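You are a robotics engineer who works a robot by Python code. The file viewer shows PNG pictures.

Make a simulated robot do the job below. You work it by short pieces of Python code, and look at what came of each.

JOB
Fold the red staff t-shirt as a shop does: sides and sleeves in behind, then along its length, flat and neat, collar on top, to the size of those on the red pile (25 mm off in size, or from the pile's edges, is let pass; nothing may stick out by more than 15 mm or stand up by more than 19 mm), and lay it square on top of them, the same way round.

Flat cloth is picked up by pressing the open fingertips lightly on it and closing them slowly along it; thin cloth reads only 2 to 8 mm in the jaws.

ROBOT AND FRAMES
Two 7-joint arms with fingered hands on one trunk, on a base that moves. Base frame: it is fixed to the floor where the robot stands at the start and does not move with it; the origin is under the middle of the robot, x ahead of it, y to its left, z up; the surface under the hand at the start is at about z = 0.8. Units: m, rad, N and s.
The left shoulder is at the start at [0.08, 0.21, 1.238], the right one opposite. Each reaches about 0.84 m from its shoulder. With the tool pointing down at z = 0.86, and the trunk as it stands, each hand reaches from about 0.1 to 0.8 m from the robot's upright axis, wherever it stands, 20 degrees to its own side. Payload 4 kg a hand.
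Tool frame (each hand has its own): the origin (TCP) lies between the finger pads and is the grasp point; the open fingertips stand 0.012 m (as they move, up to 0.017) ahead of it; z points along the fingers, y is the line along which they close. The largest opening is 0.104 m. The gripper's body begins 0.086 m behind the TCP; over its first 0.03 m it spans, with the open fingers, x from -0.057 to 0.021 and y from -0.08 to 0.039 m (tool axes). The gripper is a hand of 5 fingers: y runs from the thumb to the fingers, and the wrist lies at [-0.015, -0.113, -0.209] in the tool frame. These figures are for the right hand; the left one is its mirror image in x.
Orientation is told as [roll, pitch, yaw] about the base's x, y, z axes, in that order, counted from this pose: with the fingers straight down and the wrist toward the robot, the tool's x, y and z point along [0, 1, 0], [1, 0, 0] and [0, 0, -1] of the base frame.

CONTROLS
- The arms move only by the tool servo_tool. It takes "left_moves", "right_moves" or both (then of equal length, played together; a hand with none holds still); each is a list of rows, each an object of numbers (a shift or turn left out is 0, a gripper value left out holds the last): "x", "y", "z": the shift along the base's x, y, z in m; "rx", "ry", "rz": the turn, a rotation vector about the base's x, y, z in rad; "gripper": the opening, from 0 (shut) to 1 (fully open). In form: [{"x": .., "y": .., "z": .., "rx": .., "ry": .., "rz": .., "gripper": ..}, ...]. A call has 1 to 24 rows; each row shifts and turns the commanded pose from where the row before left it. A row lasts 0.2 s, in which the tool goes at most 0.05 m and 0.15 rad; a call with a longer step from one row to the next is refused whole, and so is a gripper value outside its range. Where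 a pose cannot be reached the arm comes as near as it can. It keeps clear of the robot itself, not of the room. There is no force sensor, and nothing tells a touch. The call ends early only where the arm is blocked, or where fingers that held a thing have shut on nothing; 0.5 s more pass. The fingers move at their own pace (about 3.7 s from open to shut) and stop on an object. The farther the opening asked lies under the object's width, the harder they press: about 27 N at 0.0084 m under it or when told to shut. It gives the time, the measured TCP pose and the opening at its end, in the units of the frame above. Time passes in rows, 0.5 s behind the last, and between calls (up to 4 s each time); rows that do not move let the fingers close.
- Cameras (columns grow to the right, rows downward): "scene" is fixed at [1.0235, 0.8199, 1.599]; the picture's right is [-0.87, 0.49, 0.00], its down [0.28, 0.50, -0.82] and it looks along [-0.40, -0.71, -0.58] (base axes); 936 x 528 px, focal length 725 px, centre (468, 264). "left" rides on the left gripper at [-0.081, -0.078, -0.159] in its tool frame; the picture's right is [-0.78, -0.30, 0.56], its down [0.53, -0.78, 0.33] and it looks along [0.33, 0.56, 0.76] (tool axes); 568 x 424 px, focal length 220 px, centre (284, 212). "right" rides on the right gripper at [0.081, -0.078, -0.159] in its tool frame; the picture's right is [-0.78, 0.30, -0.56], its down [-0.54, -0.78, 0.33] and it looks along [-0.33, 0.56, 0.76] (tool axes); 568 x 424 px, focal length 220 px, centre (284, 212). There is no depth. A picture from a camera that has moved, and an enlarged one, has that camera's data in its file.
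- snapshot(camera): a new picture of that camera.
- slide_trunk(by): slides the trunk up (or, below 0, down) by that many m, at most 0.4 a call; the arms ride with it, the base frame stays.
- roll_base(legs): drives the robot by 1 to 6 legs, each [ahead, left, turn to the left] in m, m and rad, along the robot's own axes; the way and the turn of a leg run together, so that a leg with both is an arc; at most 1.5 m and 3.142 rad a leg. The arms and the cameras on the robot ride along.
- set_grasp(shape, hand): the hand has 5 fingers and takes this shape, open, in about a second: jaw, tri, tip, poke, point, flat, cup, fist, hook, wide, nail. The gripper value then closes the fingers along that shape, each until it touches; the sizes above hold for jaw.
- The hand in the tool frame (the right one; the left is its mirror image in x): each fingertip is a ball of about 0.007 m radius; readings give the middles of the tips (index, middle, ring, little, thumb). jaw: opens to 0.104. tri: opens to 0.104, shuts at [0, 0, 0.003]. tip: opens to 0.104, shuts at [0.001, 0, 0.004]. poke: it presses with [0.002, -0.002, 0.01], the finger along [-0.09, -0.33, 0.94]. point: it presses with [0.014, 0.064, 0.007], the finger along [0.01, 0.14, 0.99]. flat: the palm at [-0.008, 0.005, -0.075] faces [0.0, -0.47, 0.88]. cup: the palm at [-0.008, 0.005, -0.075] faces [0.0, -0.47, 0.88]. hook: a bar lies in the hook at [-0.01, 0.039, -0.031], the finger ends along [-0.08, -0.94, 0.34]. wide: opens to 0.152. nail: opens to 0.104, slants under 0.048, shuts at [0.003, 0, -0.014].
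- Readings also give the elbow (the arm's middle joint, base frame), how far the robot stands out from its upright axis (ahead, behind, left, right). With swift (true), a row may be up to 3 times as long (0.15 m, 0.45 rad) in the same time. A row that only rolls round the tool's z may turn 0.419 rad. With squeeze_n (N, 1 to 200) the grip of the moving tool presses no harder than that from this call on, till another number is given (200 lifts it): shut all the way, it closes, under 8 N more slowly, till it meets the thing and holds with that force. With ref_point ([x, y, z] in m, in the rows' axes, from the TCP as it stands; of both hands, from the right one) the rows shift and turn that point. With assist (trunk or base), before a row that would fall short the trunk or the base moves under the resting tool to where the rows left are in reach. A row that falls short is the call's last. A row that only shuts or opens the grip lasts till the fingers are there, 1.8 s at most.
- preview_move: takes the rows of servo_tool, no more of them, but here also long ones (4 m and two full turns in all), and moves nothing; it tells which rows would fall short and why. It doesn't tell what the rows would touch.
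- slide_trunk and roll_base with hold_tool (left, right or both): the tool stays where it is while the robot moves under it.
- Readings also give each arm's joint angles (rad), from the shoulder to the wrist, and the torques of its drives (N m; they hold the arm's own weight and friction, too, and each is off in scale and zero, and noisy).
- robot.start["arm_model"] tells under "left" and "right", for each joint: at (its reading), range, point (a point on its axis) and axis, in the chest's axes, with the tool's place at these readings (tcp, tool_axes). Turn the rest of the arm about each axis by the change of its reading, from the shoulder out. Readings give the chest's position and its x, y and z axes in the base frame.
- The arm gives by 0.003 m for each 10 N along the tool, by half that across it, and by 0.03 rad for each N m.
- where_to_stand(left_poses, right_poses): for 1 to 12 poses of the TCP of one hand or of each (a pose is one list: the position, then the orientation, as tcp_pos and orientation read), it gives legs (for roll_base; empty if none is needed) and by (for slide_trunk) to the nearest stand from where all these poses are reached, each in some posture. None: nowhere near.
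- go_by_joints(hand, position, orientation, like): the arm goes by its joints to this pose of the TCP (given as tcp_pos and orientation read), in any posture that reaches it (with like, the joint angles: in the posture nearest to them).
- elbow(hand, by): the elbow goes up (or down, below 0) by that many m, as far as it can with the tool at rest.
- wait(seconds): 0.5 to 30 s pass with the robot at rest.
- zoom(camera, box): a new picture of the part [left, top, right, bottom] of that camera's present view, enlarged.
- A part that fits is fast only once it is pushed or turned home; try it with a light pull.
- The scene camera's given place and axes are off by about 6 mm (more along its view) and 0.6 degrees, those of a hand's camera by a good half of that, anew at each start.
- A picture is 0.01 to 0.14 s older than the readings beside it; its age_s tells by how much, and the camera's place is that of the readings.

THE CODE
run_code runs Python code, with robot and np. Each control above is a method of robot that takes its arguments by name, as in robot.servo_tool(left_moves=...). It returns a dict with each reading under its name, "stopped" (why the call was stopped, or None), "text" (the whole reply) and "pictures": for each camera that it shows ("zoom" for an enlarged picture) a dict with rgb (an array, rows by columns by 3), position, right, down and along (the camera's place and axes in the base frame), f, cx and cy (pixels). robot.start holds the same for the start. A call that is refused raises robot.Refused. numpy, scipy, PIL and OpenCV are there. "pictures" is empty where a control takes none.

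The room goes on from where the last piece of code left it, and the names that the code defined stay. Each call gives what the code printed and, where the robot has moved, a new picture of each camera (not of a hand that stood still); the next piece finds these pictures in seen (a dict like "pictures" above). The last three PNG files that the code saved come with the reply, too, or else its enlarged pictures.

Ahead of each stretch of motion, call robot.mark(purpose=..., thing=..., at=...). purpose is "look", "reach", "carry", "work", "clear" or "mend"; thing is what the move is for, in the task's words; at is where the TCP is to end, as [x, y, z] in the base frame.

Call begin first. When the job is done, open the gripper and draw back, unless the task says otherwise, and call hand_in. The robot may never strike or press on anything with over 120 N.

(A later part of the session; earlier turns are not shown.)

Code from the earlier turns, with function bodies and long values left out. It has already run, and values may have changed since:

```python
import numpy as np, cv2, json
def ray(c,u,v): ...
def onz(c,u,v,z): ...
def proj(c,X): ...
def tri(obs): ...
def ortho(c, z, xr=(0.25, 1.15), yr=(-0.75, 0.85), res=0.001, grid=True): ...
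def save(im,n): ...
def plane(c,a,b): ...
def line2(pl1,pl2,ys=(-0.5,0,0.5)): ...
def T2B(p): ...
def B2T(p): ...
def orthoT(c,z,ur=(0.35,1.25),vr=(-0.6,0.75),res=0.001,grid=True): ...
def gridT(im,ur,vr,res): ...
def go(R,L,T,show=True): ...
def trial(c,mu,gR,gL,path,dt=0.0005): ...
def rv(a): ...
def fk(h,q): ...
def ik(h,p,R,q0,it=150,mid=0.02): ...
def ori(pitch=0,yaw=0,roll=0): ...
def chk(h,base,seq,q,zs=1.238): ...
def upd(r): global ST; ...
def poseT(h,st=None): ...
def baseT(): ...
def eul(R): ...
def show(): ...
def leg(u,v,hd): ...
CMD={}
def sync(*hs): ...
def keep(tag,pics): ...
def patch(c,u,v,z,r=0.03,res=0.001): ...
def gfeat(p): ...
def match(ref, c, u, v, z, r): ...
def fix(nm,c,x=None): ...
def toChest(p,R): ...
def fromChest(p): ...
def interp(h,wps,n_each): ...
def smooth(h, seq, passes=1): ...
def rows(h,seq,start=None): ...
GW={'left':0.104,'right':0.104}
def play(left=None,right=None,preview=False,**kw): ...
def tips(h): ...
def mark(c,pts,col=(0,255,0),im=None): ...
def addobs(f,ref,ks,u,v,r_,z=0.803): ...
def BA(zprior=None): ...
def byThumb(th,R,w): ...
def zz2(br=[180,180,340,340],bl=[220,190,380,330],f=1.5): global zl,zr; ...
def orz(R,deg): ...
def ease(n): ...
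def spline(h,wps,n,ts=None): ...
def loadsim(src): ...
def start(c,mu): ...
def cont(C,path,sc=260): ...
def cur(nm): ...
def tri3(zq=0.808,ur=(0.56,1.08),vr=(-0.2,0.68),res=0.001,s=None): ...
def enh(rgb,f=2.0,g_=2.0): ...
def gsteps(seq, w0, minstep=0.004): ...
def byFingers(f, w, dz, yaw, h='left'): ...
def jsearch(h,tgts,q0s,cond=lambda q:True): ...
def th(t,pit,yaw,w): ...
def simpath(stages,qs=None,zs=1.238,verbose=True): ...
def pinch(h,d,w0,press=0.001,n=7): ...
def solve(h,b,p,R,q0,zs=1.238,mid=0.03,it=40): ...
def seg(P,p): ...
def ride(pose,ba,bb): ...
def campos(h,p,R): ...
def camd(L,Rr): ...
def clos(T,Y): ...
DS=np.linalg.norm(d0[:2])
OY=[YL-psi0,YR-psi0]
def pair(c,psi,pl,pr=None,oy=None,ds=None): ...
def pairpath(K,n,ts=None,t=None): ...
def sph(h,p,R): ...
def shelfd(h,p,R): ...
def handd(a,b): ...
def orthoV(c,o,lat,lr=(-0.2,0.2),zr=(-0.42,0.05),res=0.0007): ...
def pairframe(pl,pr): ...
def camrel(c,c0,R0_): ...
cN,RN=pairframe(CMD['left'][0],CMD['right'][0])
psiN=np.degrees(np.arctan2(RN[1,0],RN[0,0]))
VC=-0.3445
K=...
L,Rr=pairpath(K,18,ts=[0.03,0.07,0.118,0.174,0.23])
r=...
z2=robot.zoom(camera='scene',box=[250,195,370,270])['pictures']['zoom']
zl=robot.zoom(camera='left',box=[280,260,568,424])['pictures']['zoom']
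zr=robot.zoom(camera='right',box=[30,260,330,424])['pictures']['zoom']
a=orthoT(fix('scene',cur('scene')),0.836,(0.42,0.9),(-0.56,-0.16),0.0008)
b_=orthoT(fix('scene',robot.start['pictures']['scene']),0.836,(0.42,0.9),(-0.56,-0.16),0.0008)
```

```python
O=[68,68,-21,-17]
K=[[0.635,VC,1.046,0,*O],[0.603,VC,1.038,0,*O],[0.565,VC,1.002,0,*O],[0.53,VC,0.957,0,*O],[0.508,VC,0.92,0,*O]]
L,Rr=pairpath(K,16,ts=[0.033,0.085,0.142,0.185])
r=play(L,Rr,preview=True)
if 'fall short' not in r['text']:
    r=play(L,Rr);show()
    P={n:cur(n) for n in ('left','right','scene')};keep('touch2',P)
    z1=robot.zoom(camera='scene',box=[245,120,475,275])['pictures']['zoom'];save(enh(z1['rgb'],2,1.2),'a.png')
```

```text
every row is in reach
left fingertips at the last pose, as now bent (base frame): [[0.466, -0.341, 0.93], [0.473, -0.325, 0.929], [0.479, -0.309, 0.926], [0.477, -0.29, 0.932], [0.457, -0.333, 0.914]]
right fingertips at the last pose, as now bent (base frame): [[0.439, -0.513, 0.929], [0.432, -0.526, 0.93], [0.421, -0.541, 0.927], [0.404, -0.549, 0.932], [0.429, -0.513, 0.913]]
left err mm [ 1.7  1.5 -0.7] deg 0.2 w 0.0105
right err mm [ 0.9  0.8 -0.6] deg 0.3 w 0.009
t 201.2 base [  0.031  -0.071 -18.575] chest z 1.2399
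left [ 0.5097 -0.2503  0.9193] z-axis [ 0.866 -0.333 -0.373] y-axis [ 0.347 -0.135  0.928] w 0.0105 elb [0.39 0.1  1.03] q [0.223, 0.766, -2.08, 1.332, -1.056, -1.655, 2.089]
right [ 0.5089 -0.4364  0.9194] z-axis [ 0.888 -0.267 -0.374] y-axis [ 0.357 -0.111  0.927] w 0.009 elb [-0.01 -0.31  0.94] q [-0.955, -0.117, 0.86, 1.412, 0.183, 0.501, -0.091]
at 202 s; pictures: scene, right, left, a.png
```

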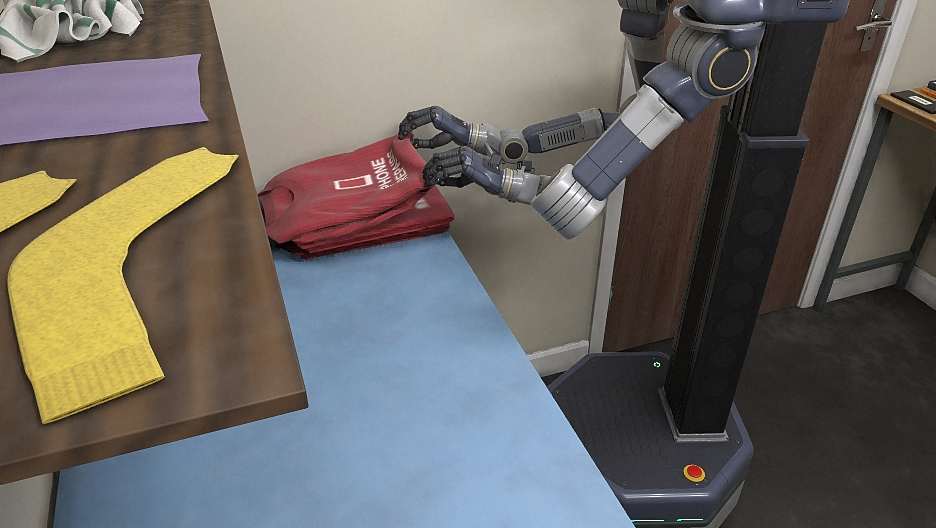

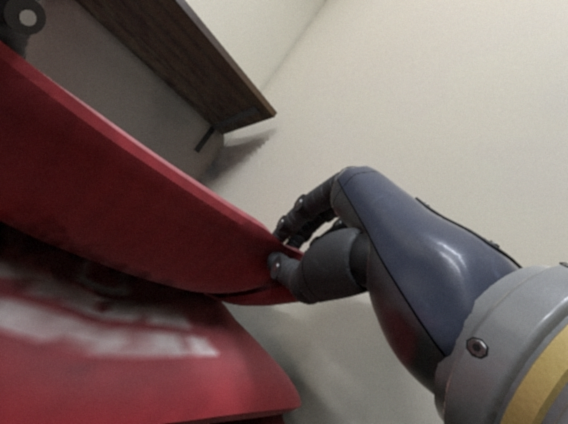

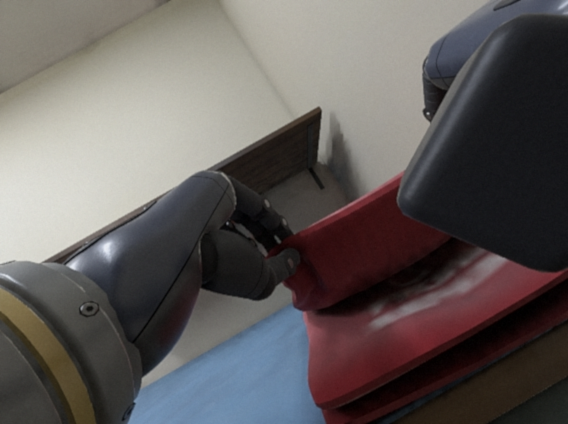

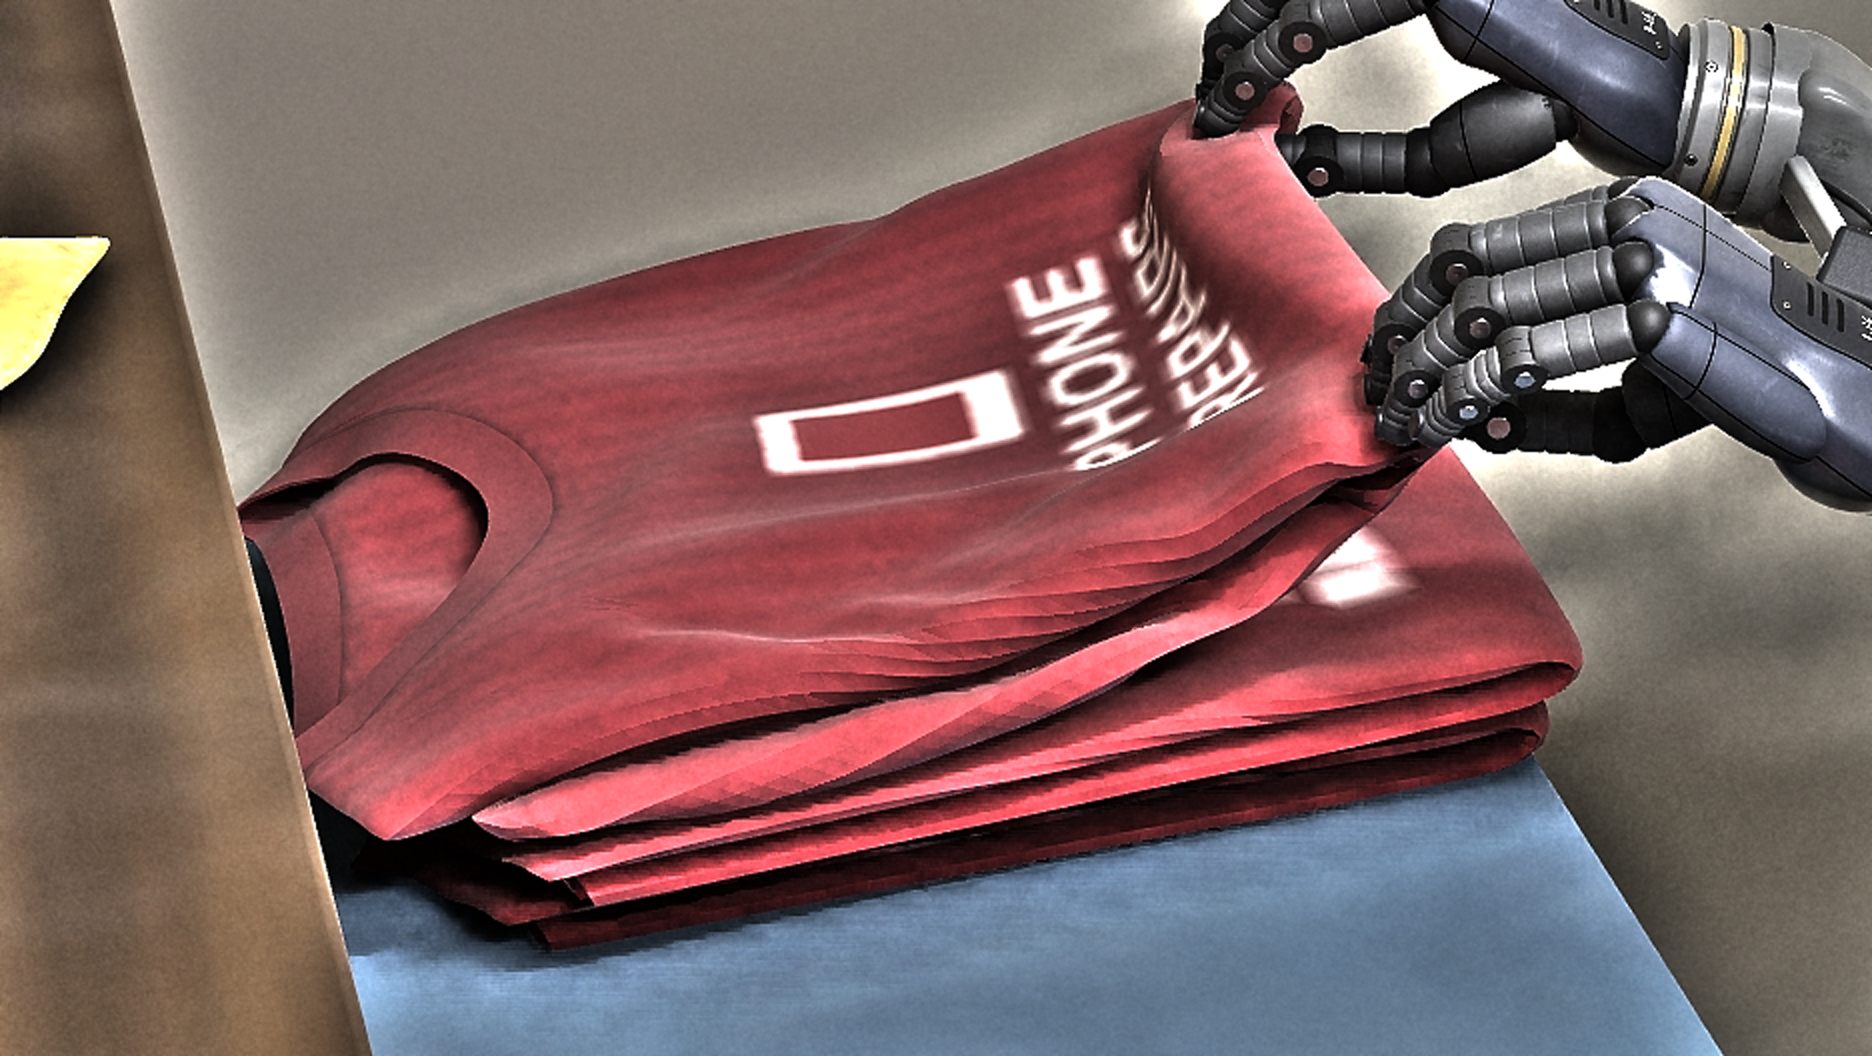

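```python
zl=robot.zoom(camera='left',box=[260,214,540,424])['pictures']['zoom'];zr=robot.zoom(camera='right',box=[80,214,360,424])['pictures']['zoom']
save(enh(zl['rgb'],2,1.4),'b.png');save(enh(zr['rgb'],2,1.4),'c.png')
C={n:fix(n,P[n]) for n in P}
save(np.concatenate([orthoT(C[n],0.836,(0.42,0.9),(-0.56,-0.16),0.0008) for n in ('left','right','scene')],1),'o.png')
```

```text
at 204 s; pictures: b.png, c.png, o.png
```

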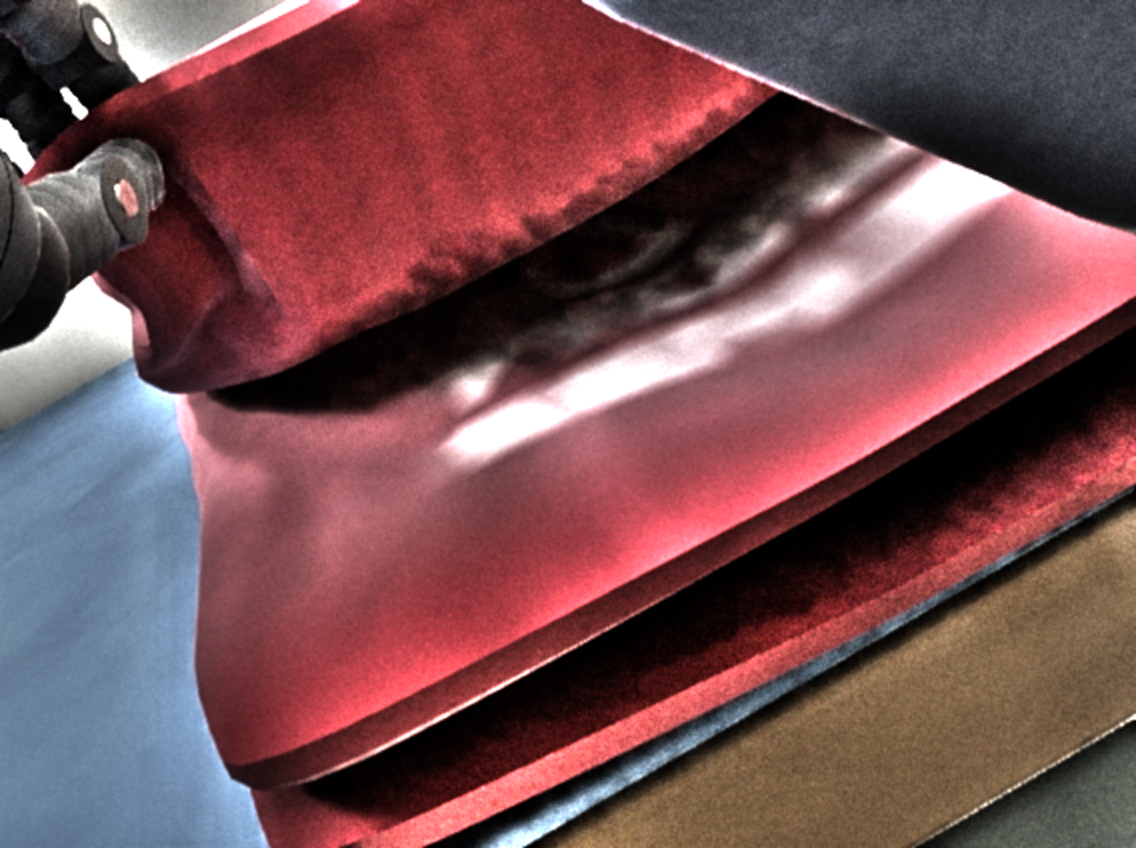

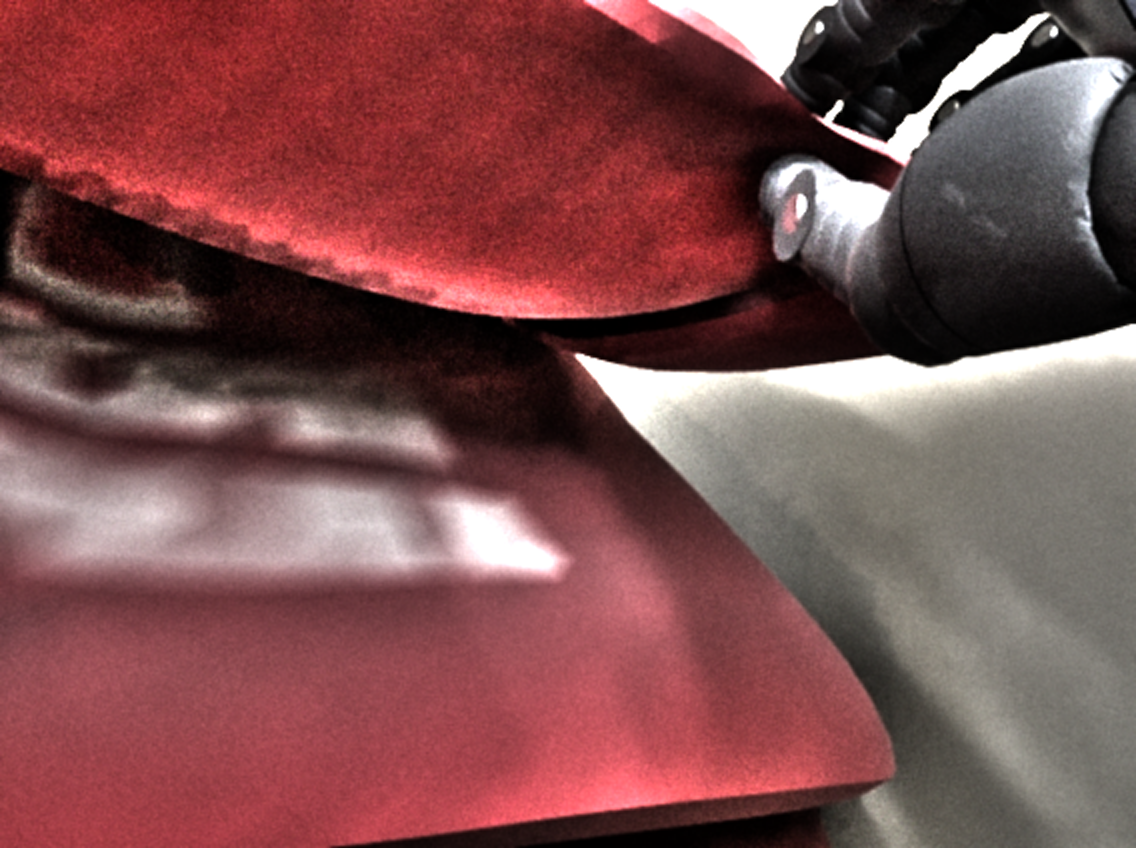

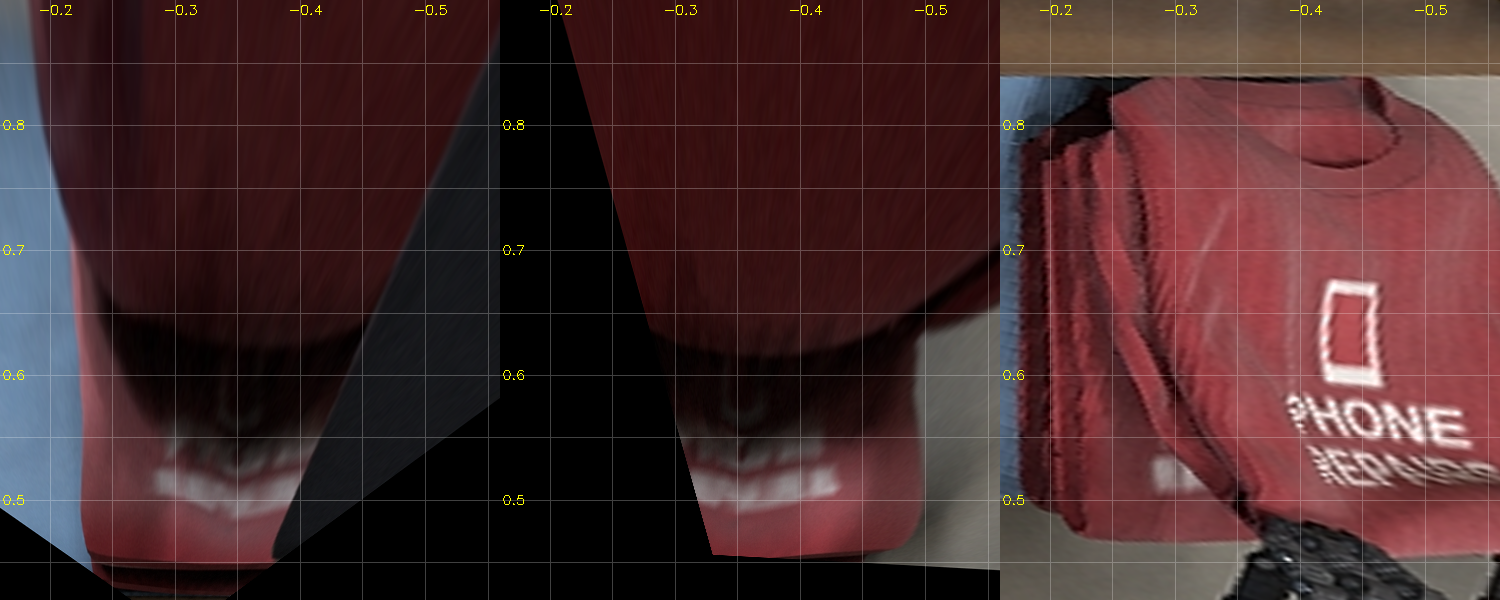

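```python
K=[[0.508,VC,0.92,0,*O],[0.489,VC,0.898,0,*O],[0.476,VC,0.865,0,*O]]
L,Rr=pairpath(K,10,ts=[1,2.1])
r=play(L,Rr,preview=True)
if 'fall short' not in r['text']:
    r=play(L,Rr);show()
    P={n:cur(n) for n in ('left','right','scene')};keep('touch3',P)
    z1=robot.zoom(camera='scene',box=[245,135,485,275])['pictures']['zoom'];save(enh(z1['rgb'],2,1.2),'a.png')
    save(np.concatenate([orthoT(fix('scene',z1),0.86,(0.42,0.9),(-0.56,-0.16),0.0007),orthoT(fix('scene',robot.start['pictures']['scene']),0.836,(0.42,0.9),(-0.56,-0.16),0.0007)],1),'o.png')
```

```text
every row is in reach
left fingertips at the last pose, as now bent (base frame): [[0.434, -0.335, 0.875], [0.441, -0.32, 0.874], [0.447, -0.304, 0.871], [0.445, -0.285, 0.877], [0.426, -0.328, 0.859]]
right fingertips at the last pose, as now bent (base frame): [[0.408, -0.507, 0.874], [0.401, -0.522, 0.875], [0.39, -0.535, 0.872], [0.372, -0.543, 0.877], [0.397, -0.508, 0.858]]
left err mm [ 1.3  1.2 -0.2] deg 0.2 w 0.0105
right err mm [1.  0.5 0.4] deg 0.2 w 0.0089
t 206.6 base [  0.031  -0.071 -18.575] chest z 1.2399
left [ 0.4773 -0.2506  0.8648] z-axis [ 0.866 -0.333 -0.373] y-axis [ 0.347 -0.135  0.928] w 0.0105 elb [0.36 0.08 1.  ] q [0.103, 0.639, -2.068, 1.136, -1.087, -1.71, 2.194]
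right [ 0.477  -0.4367  0.8654] z-axis [ 0.888 -0.269 -0.373] y-axis [ 0.356 -0.111  0.928] w 0.0089 elb [-0.03 -0.32  0.95] q [-0.929, -0.187, 0.773, 1.265, 0.25, 0.705, -0.098]
at 207 s; pictures: scene, right, left, a.png, o.png
```

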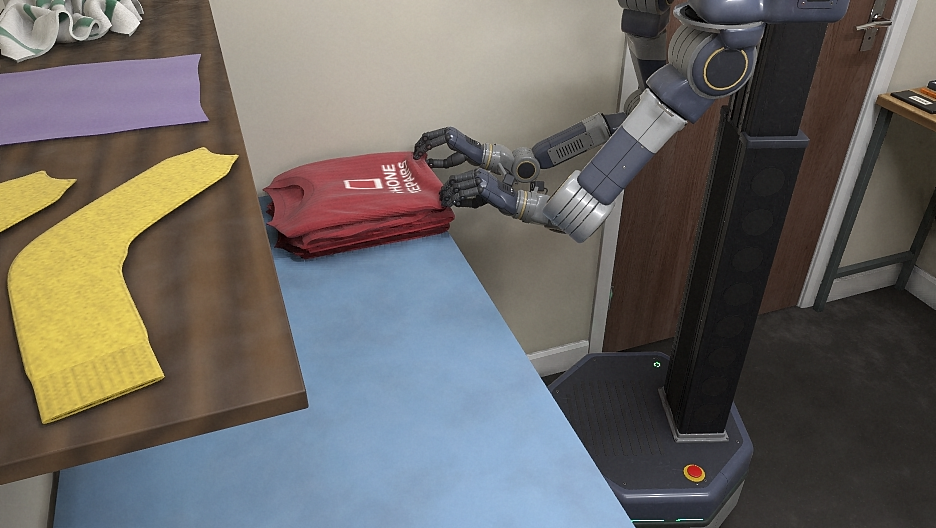

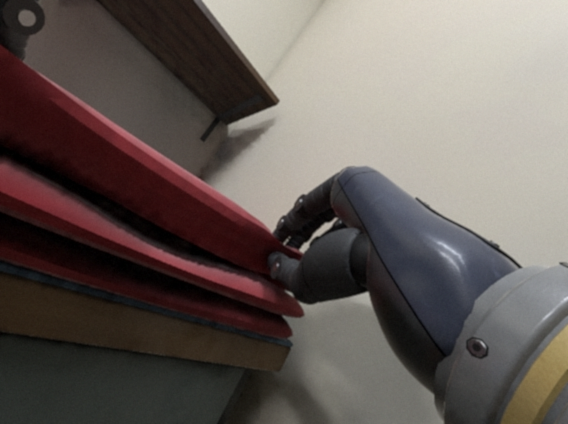

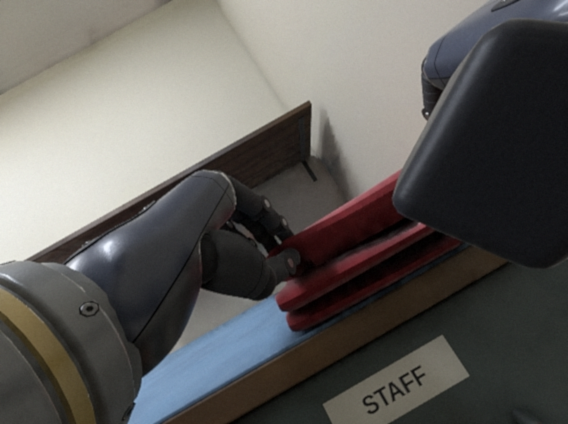

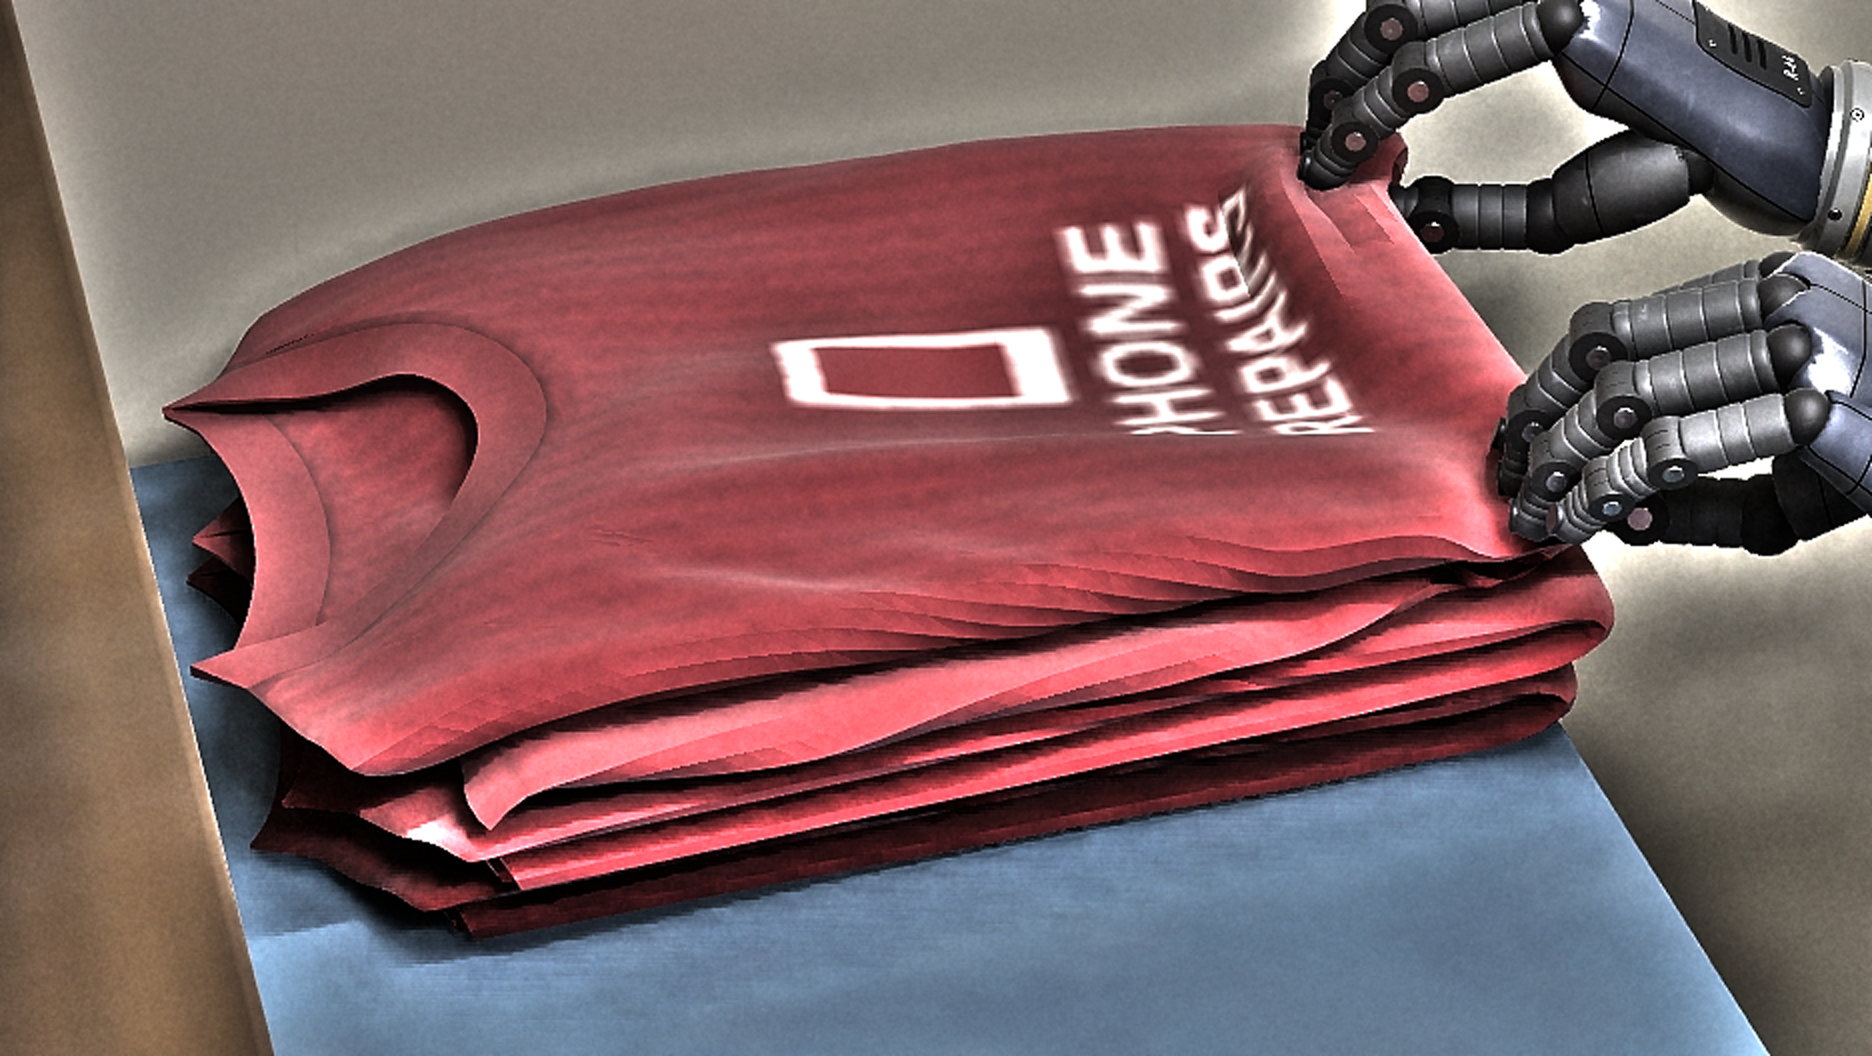

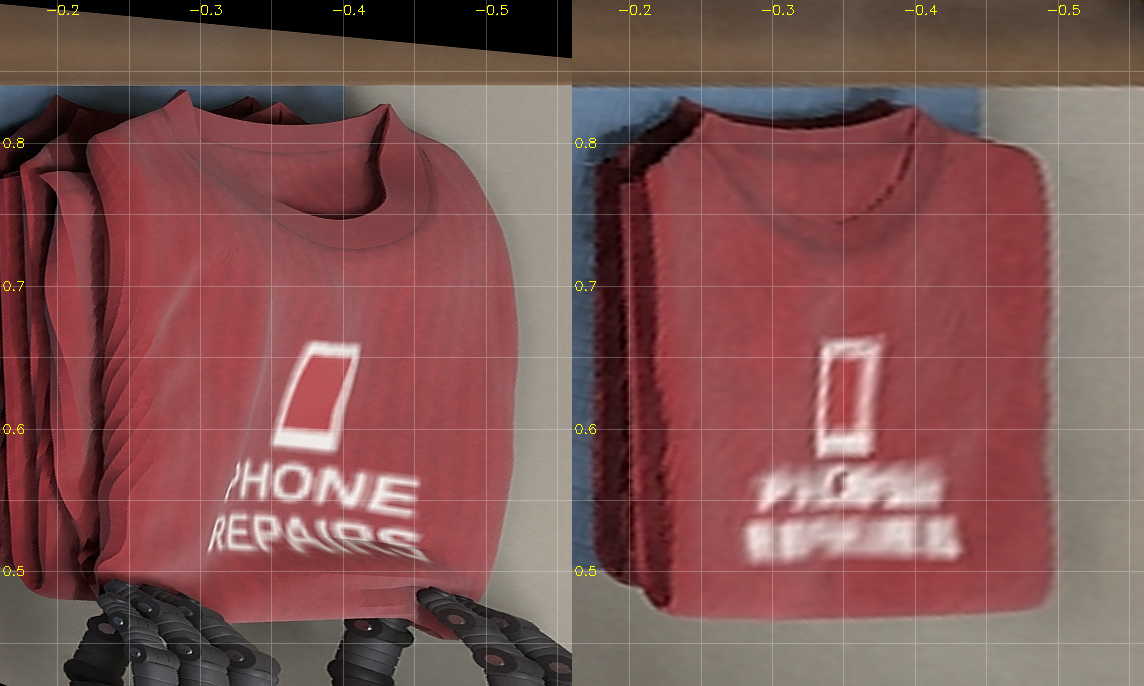

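```python
def rel(h,yaw,dv):
    p,R=CMD[h];t0=p+R@np.array([0,-0.012,0.0036]);out=[]
    for du,dz,w in [(0,0,0.016),(0,0,0.022),(-0.001,0,0.028),(-0.005,0,0.034),(-0.012,-0.001,0.038),(-0.022,-0.002,0.038),(-0.034,-0.001,0.038),(-0.045,0.003,0.038),(-0.053,0.010,0.038),(-0.057,0.018,0.038)]:
        out.append((byThumb(t0+[du,-du*dv,dz],R,w),R,w))
    return out
L=rel('left',-21,0.35);Rr=rel('right',-17,0.3);print(L[-1][0],Rr[-1][0],camd(L,Rr).min())
r=play(L,Rr,preview=True)
if 'fall short' not in r['text']:
    robot.mark(purpose='clear',thing='folded red staff t-shirt on the pile',at=T2B(Rr[-1][0]).round(3).tolist())
    r=play(L,Rr);show()
    P={n:cur(n) for n in ('left','right','scene')};keep('released',P)
    z1=robot.zoom(camera='scene',box=[245,135,485,275])['pictures']['zoom'];save(enh(z1['rgb'],2,1.2),'a.png')
    zl=robot.zoom(camera='left',box=[230,170,510,380])['pictures']['zoom'];zr=robot.zoom(camera='right',box=[0,120,340,375])['pictures']['zoom']
    save(enh(zl['rgb'],2,1.2),'b.png');save(enh(zr['rgb'],2,1.2),'c.png')
```

```text
[ 0.42389616 -0.2337336   0.89598057] [ 0.42401533 -0.4216292   0.89598057] 0.066
every row is in reach
left fingertips at the last pose, as now bent (base frame): [[0.386, -0.309, 0.906], [0.393, -0.294, 0.905], [0.399, -0.277, 0.902], [0.397, -0.259, 0.908], [0.378, -0.302, 0.89]]
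right fingertips at the last pose, as now bent (base frame): [[0.36, -0.483, 0.905], [0.352, -0.498, 0.906], [0.341, -0.511, 0.903], [0.323, -0.519, 0.908], [0.348, -0.484, 0.889]]
left err mm [ 1.7  1.  -0.7] deg 0.2 w 0.0364
right err mm [0.9 1.  0.2] deg 0.2 w 0.0389
t 213.5 base [  0.031  -0.071 -18.575] chest z 1.2397
left [ 0.4256 -0.2328  0.8953] z-axis [ 0.867 -0.332 -0.373] y-axis [ 0.347 -0.136  0.928] w 0.0364 elb [0.33 0.12 0.98] q [0.314, 0.508, -2.121, 1.358, -1.318, -1.716, 1.997]
right [ 0.425  -0.4206  0.8962] z-axis [ 0.888 -0.268 -0.374] y-axis [ 0.357 -0.112  0.927] w 0.0389 elb [-0.09 -0.34  0.97] q [-0.754, -0.403, 0.482, 1.517, 0.496, 0.698, -0.281]
at 214 s; pictures: scene, right, left, a.png, b.png, c.png
```

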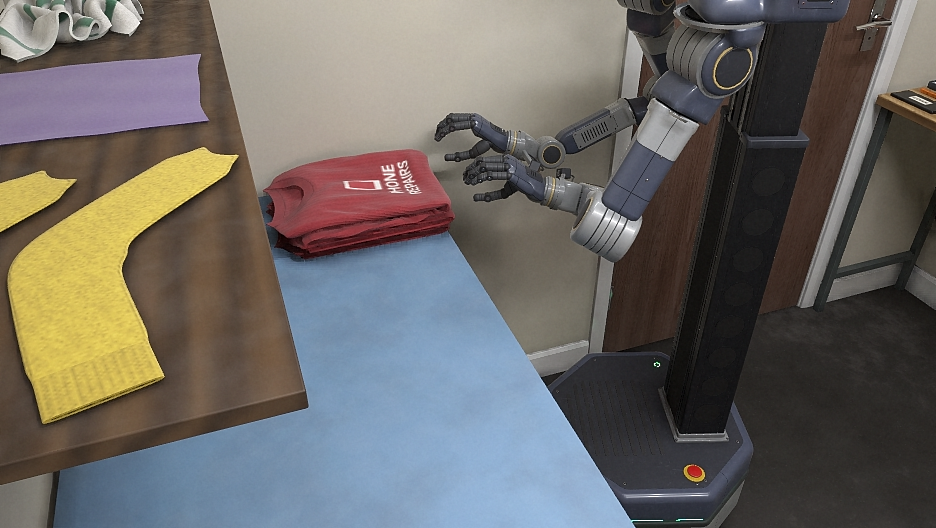

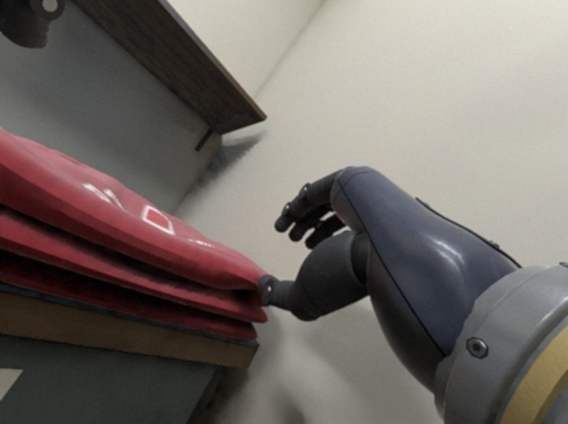

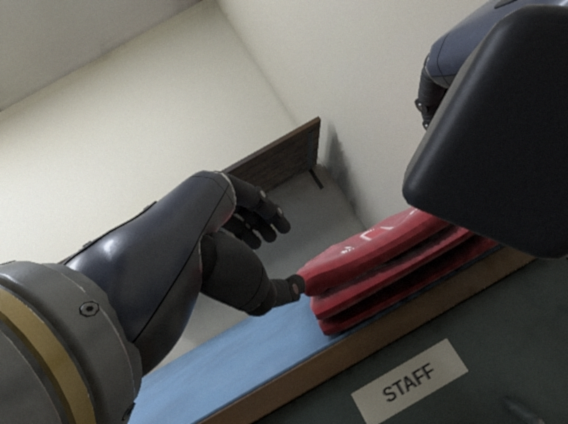

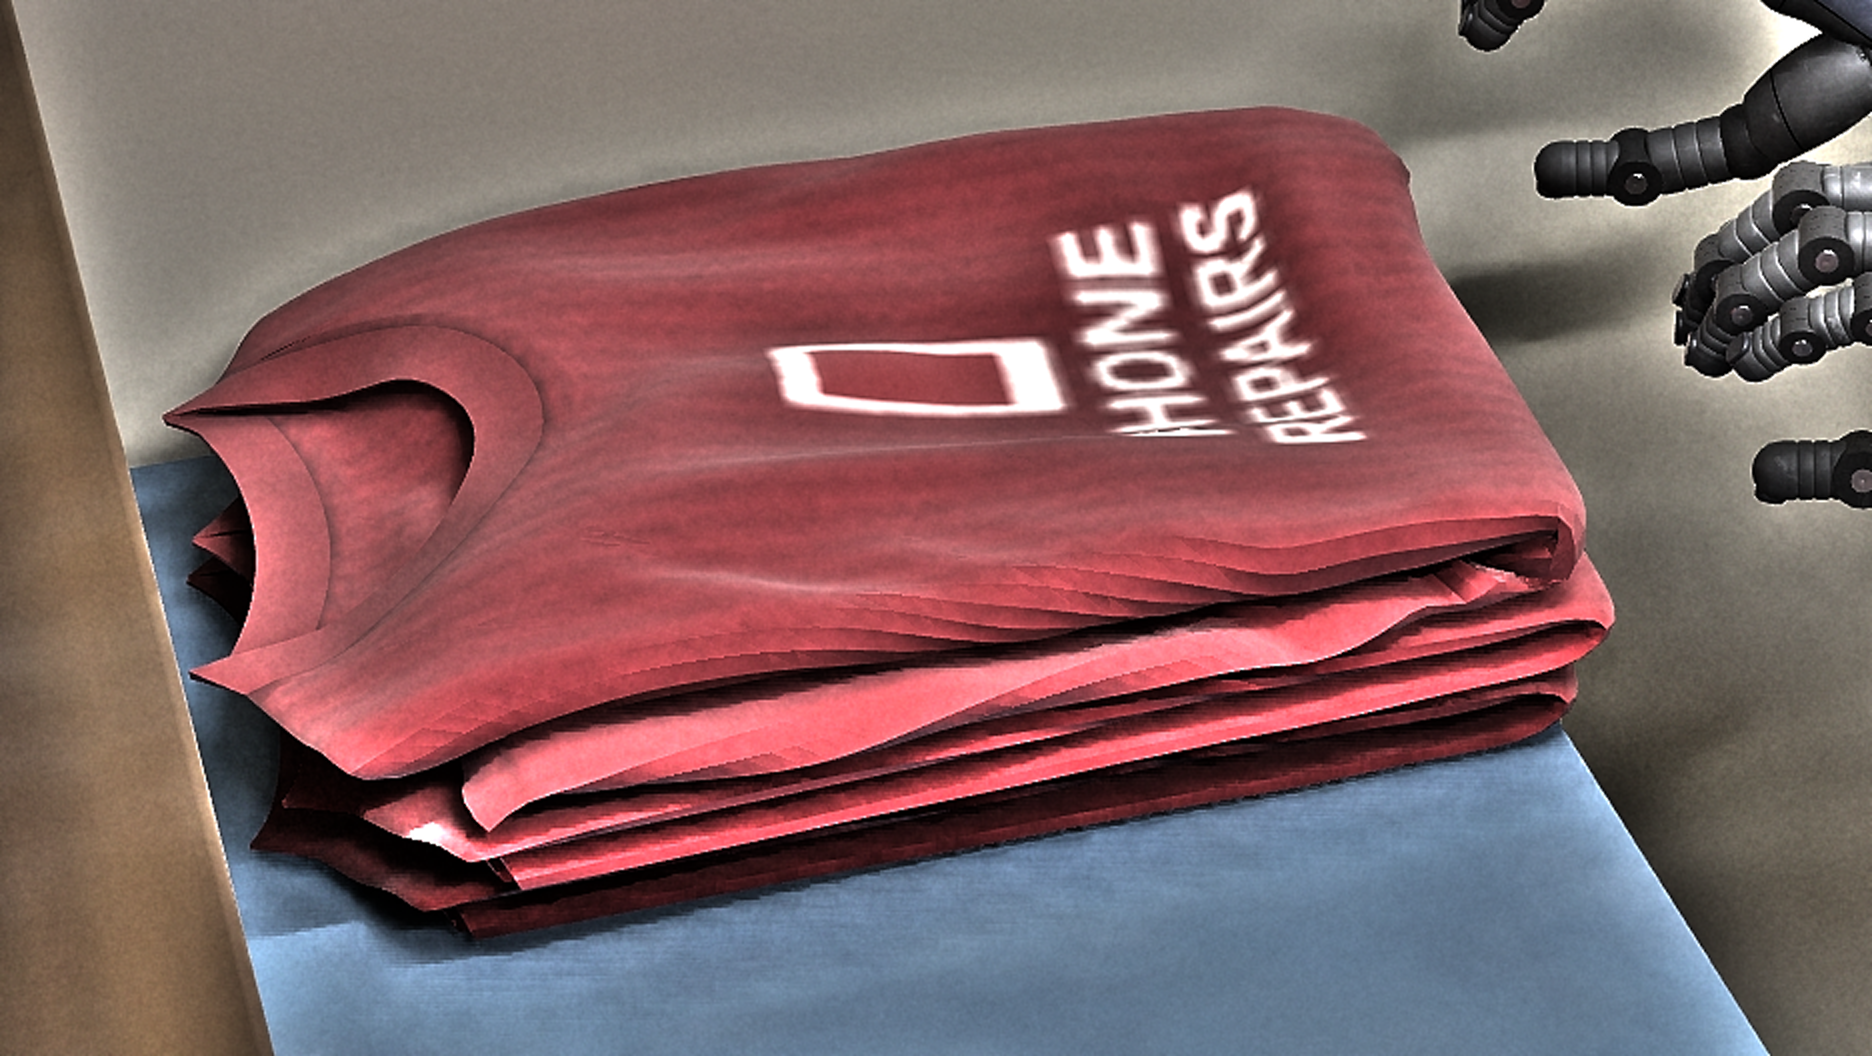

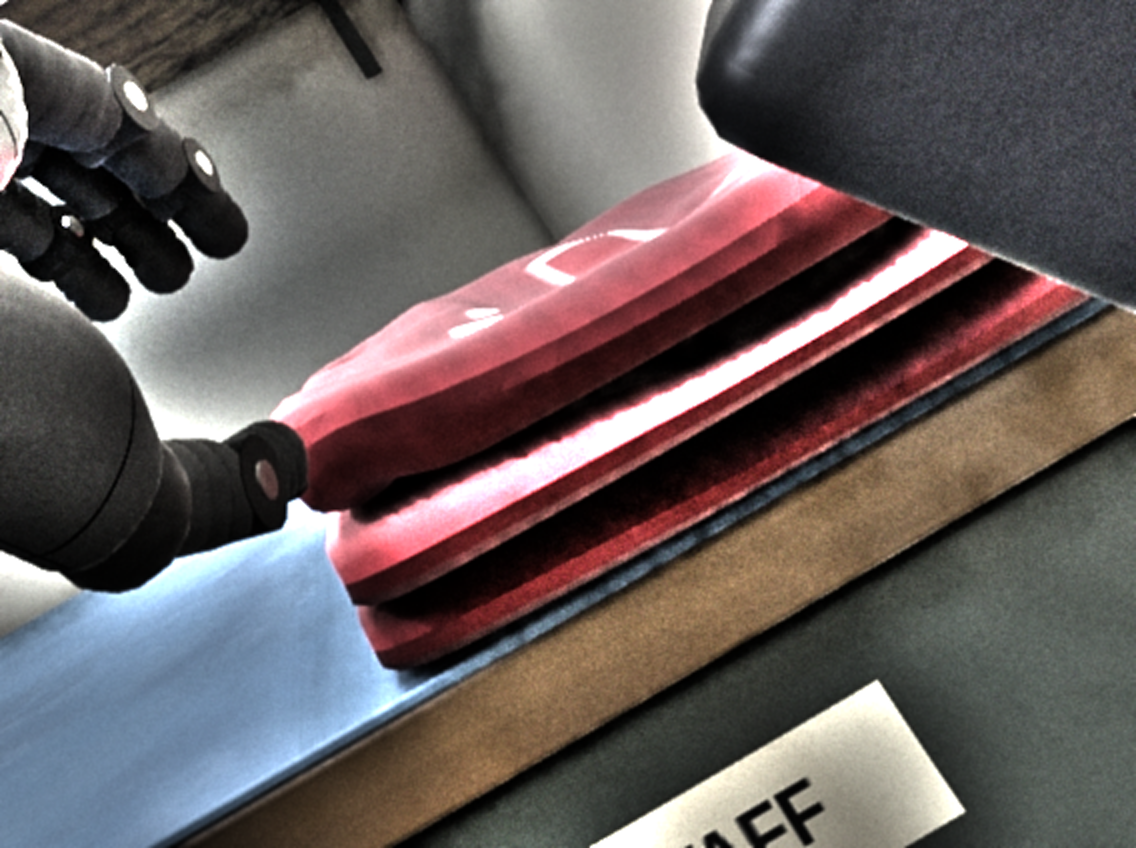

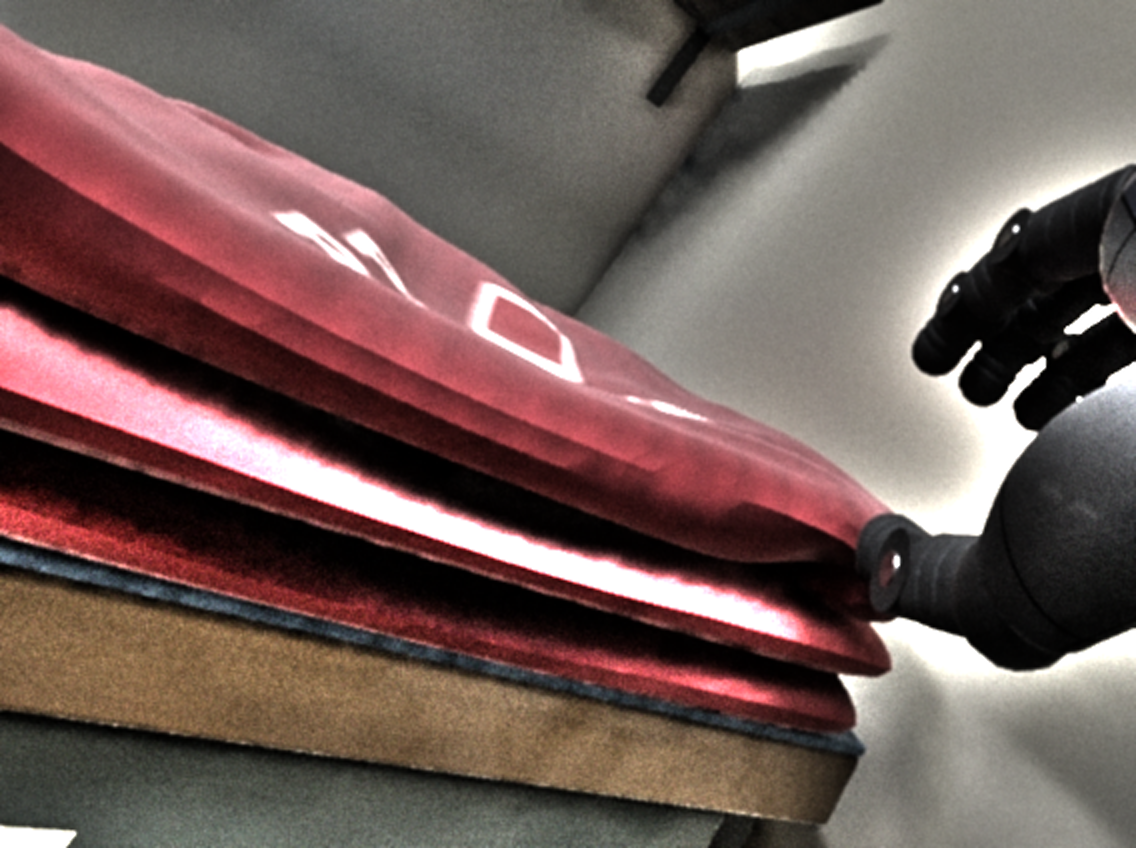

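```python
ZR0,ZL0,ZS0=fix('right',zr),fix('left',zl),fix('scene',z1)
for nm,o in [('logo top left',[(ZS0,783/2,404/2),(ZR0,482/2,283/2),(ZL0,524/2,268/2)]),('logo top right',[(ZS0,767/2,350/2),(ZR0,555/2,312/2)]),('logo bottom left',[(ZS0,1068/2,410/2),(ZR0,470/2,328/2),(ZL0,556/2,287/2)]),('logo bottom right',[(ZS0,1047/2,340/2),(ZR0,583/2,383/2),(ZL0,668/2,231/2)])]:
    X,e=tri(o);print(nm,B2T(X).round(3),e)
print(B2T(ZR0['position']),B2T(ZL0['position']))
def front(c,u,vr=(-0.2,-0.52),zr_=(0.78,0.92),res=0.0003):
    vs=np.arange(vr[0],vr[1],-res);zs_=np.arange(zr_[1],zr_[0],-res);V,Z=np.meshgrid(vs,zs_)
    W=T2B(np.stack([np.full_like(V,u),V,Z],-1));uv=proj(c,W).astype(np.float32)-0.5
    im=cv2.remap(np.ascontiguousarray(enh(c['rgb'],1,1.1)),uv[...,0],uv[...,1],cv2.INTER_CUBIC)
    for z in np.arange(0.8,0.911,0.02):
        y=int((zr_[1]-z)/res);cv2.line(im,(0,y),(im.shape[1],y),(0,200,200),1);cv2.putText(im,'%.2f'%z,(0,y),0,0.45,(255,255,0))
    for v in np.arange(-0.5,-0.2,0.05):
        x=int((vr[0]-v)/res);cv2.line(im,(x,0),(x,im.shape[0]),(0,200,200),1);cv2.putText(im,'%.2f'%v,(x,12),0,0.45,(255,255,0))
    return im
save(np.concatenate([front(ZR0,0.475),front(ZL0,0.475)],0),'a.png')
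save(np.concatenate([front(ZR0,0.68),front(ZL0,0.68)],0),'b.png')
```

```text
logo top left [ 0.667 -0.356  0.871] [[0.2, 0.6], [1.4, -0.5], [-0.1, 0.9]]
logo top right [ 0.665 -0.386  0.873] [[-0.2, -1.7], [-1.0, 0.5]]
logo bottom left [ 0.59  -0.346  0.859] [[-0.3, 0.5], [-2.0, -4.3], [4.5, 0.2]]
logo bottom right [ 0.585 -0.39   0.859] [[-0.1, -0.1], [-0.6, -0.7], [1.0, -0.1]]
[ 0.28587112 -0.29687305  0.88560643] [ 0.23330512 -0.24687509  0.88228047]
at 214 s; pictures: a.png, b.png
```

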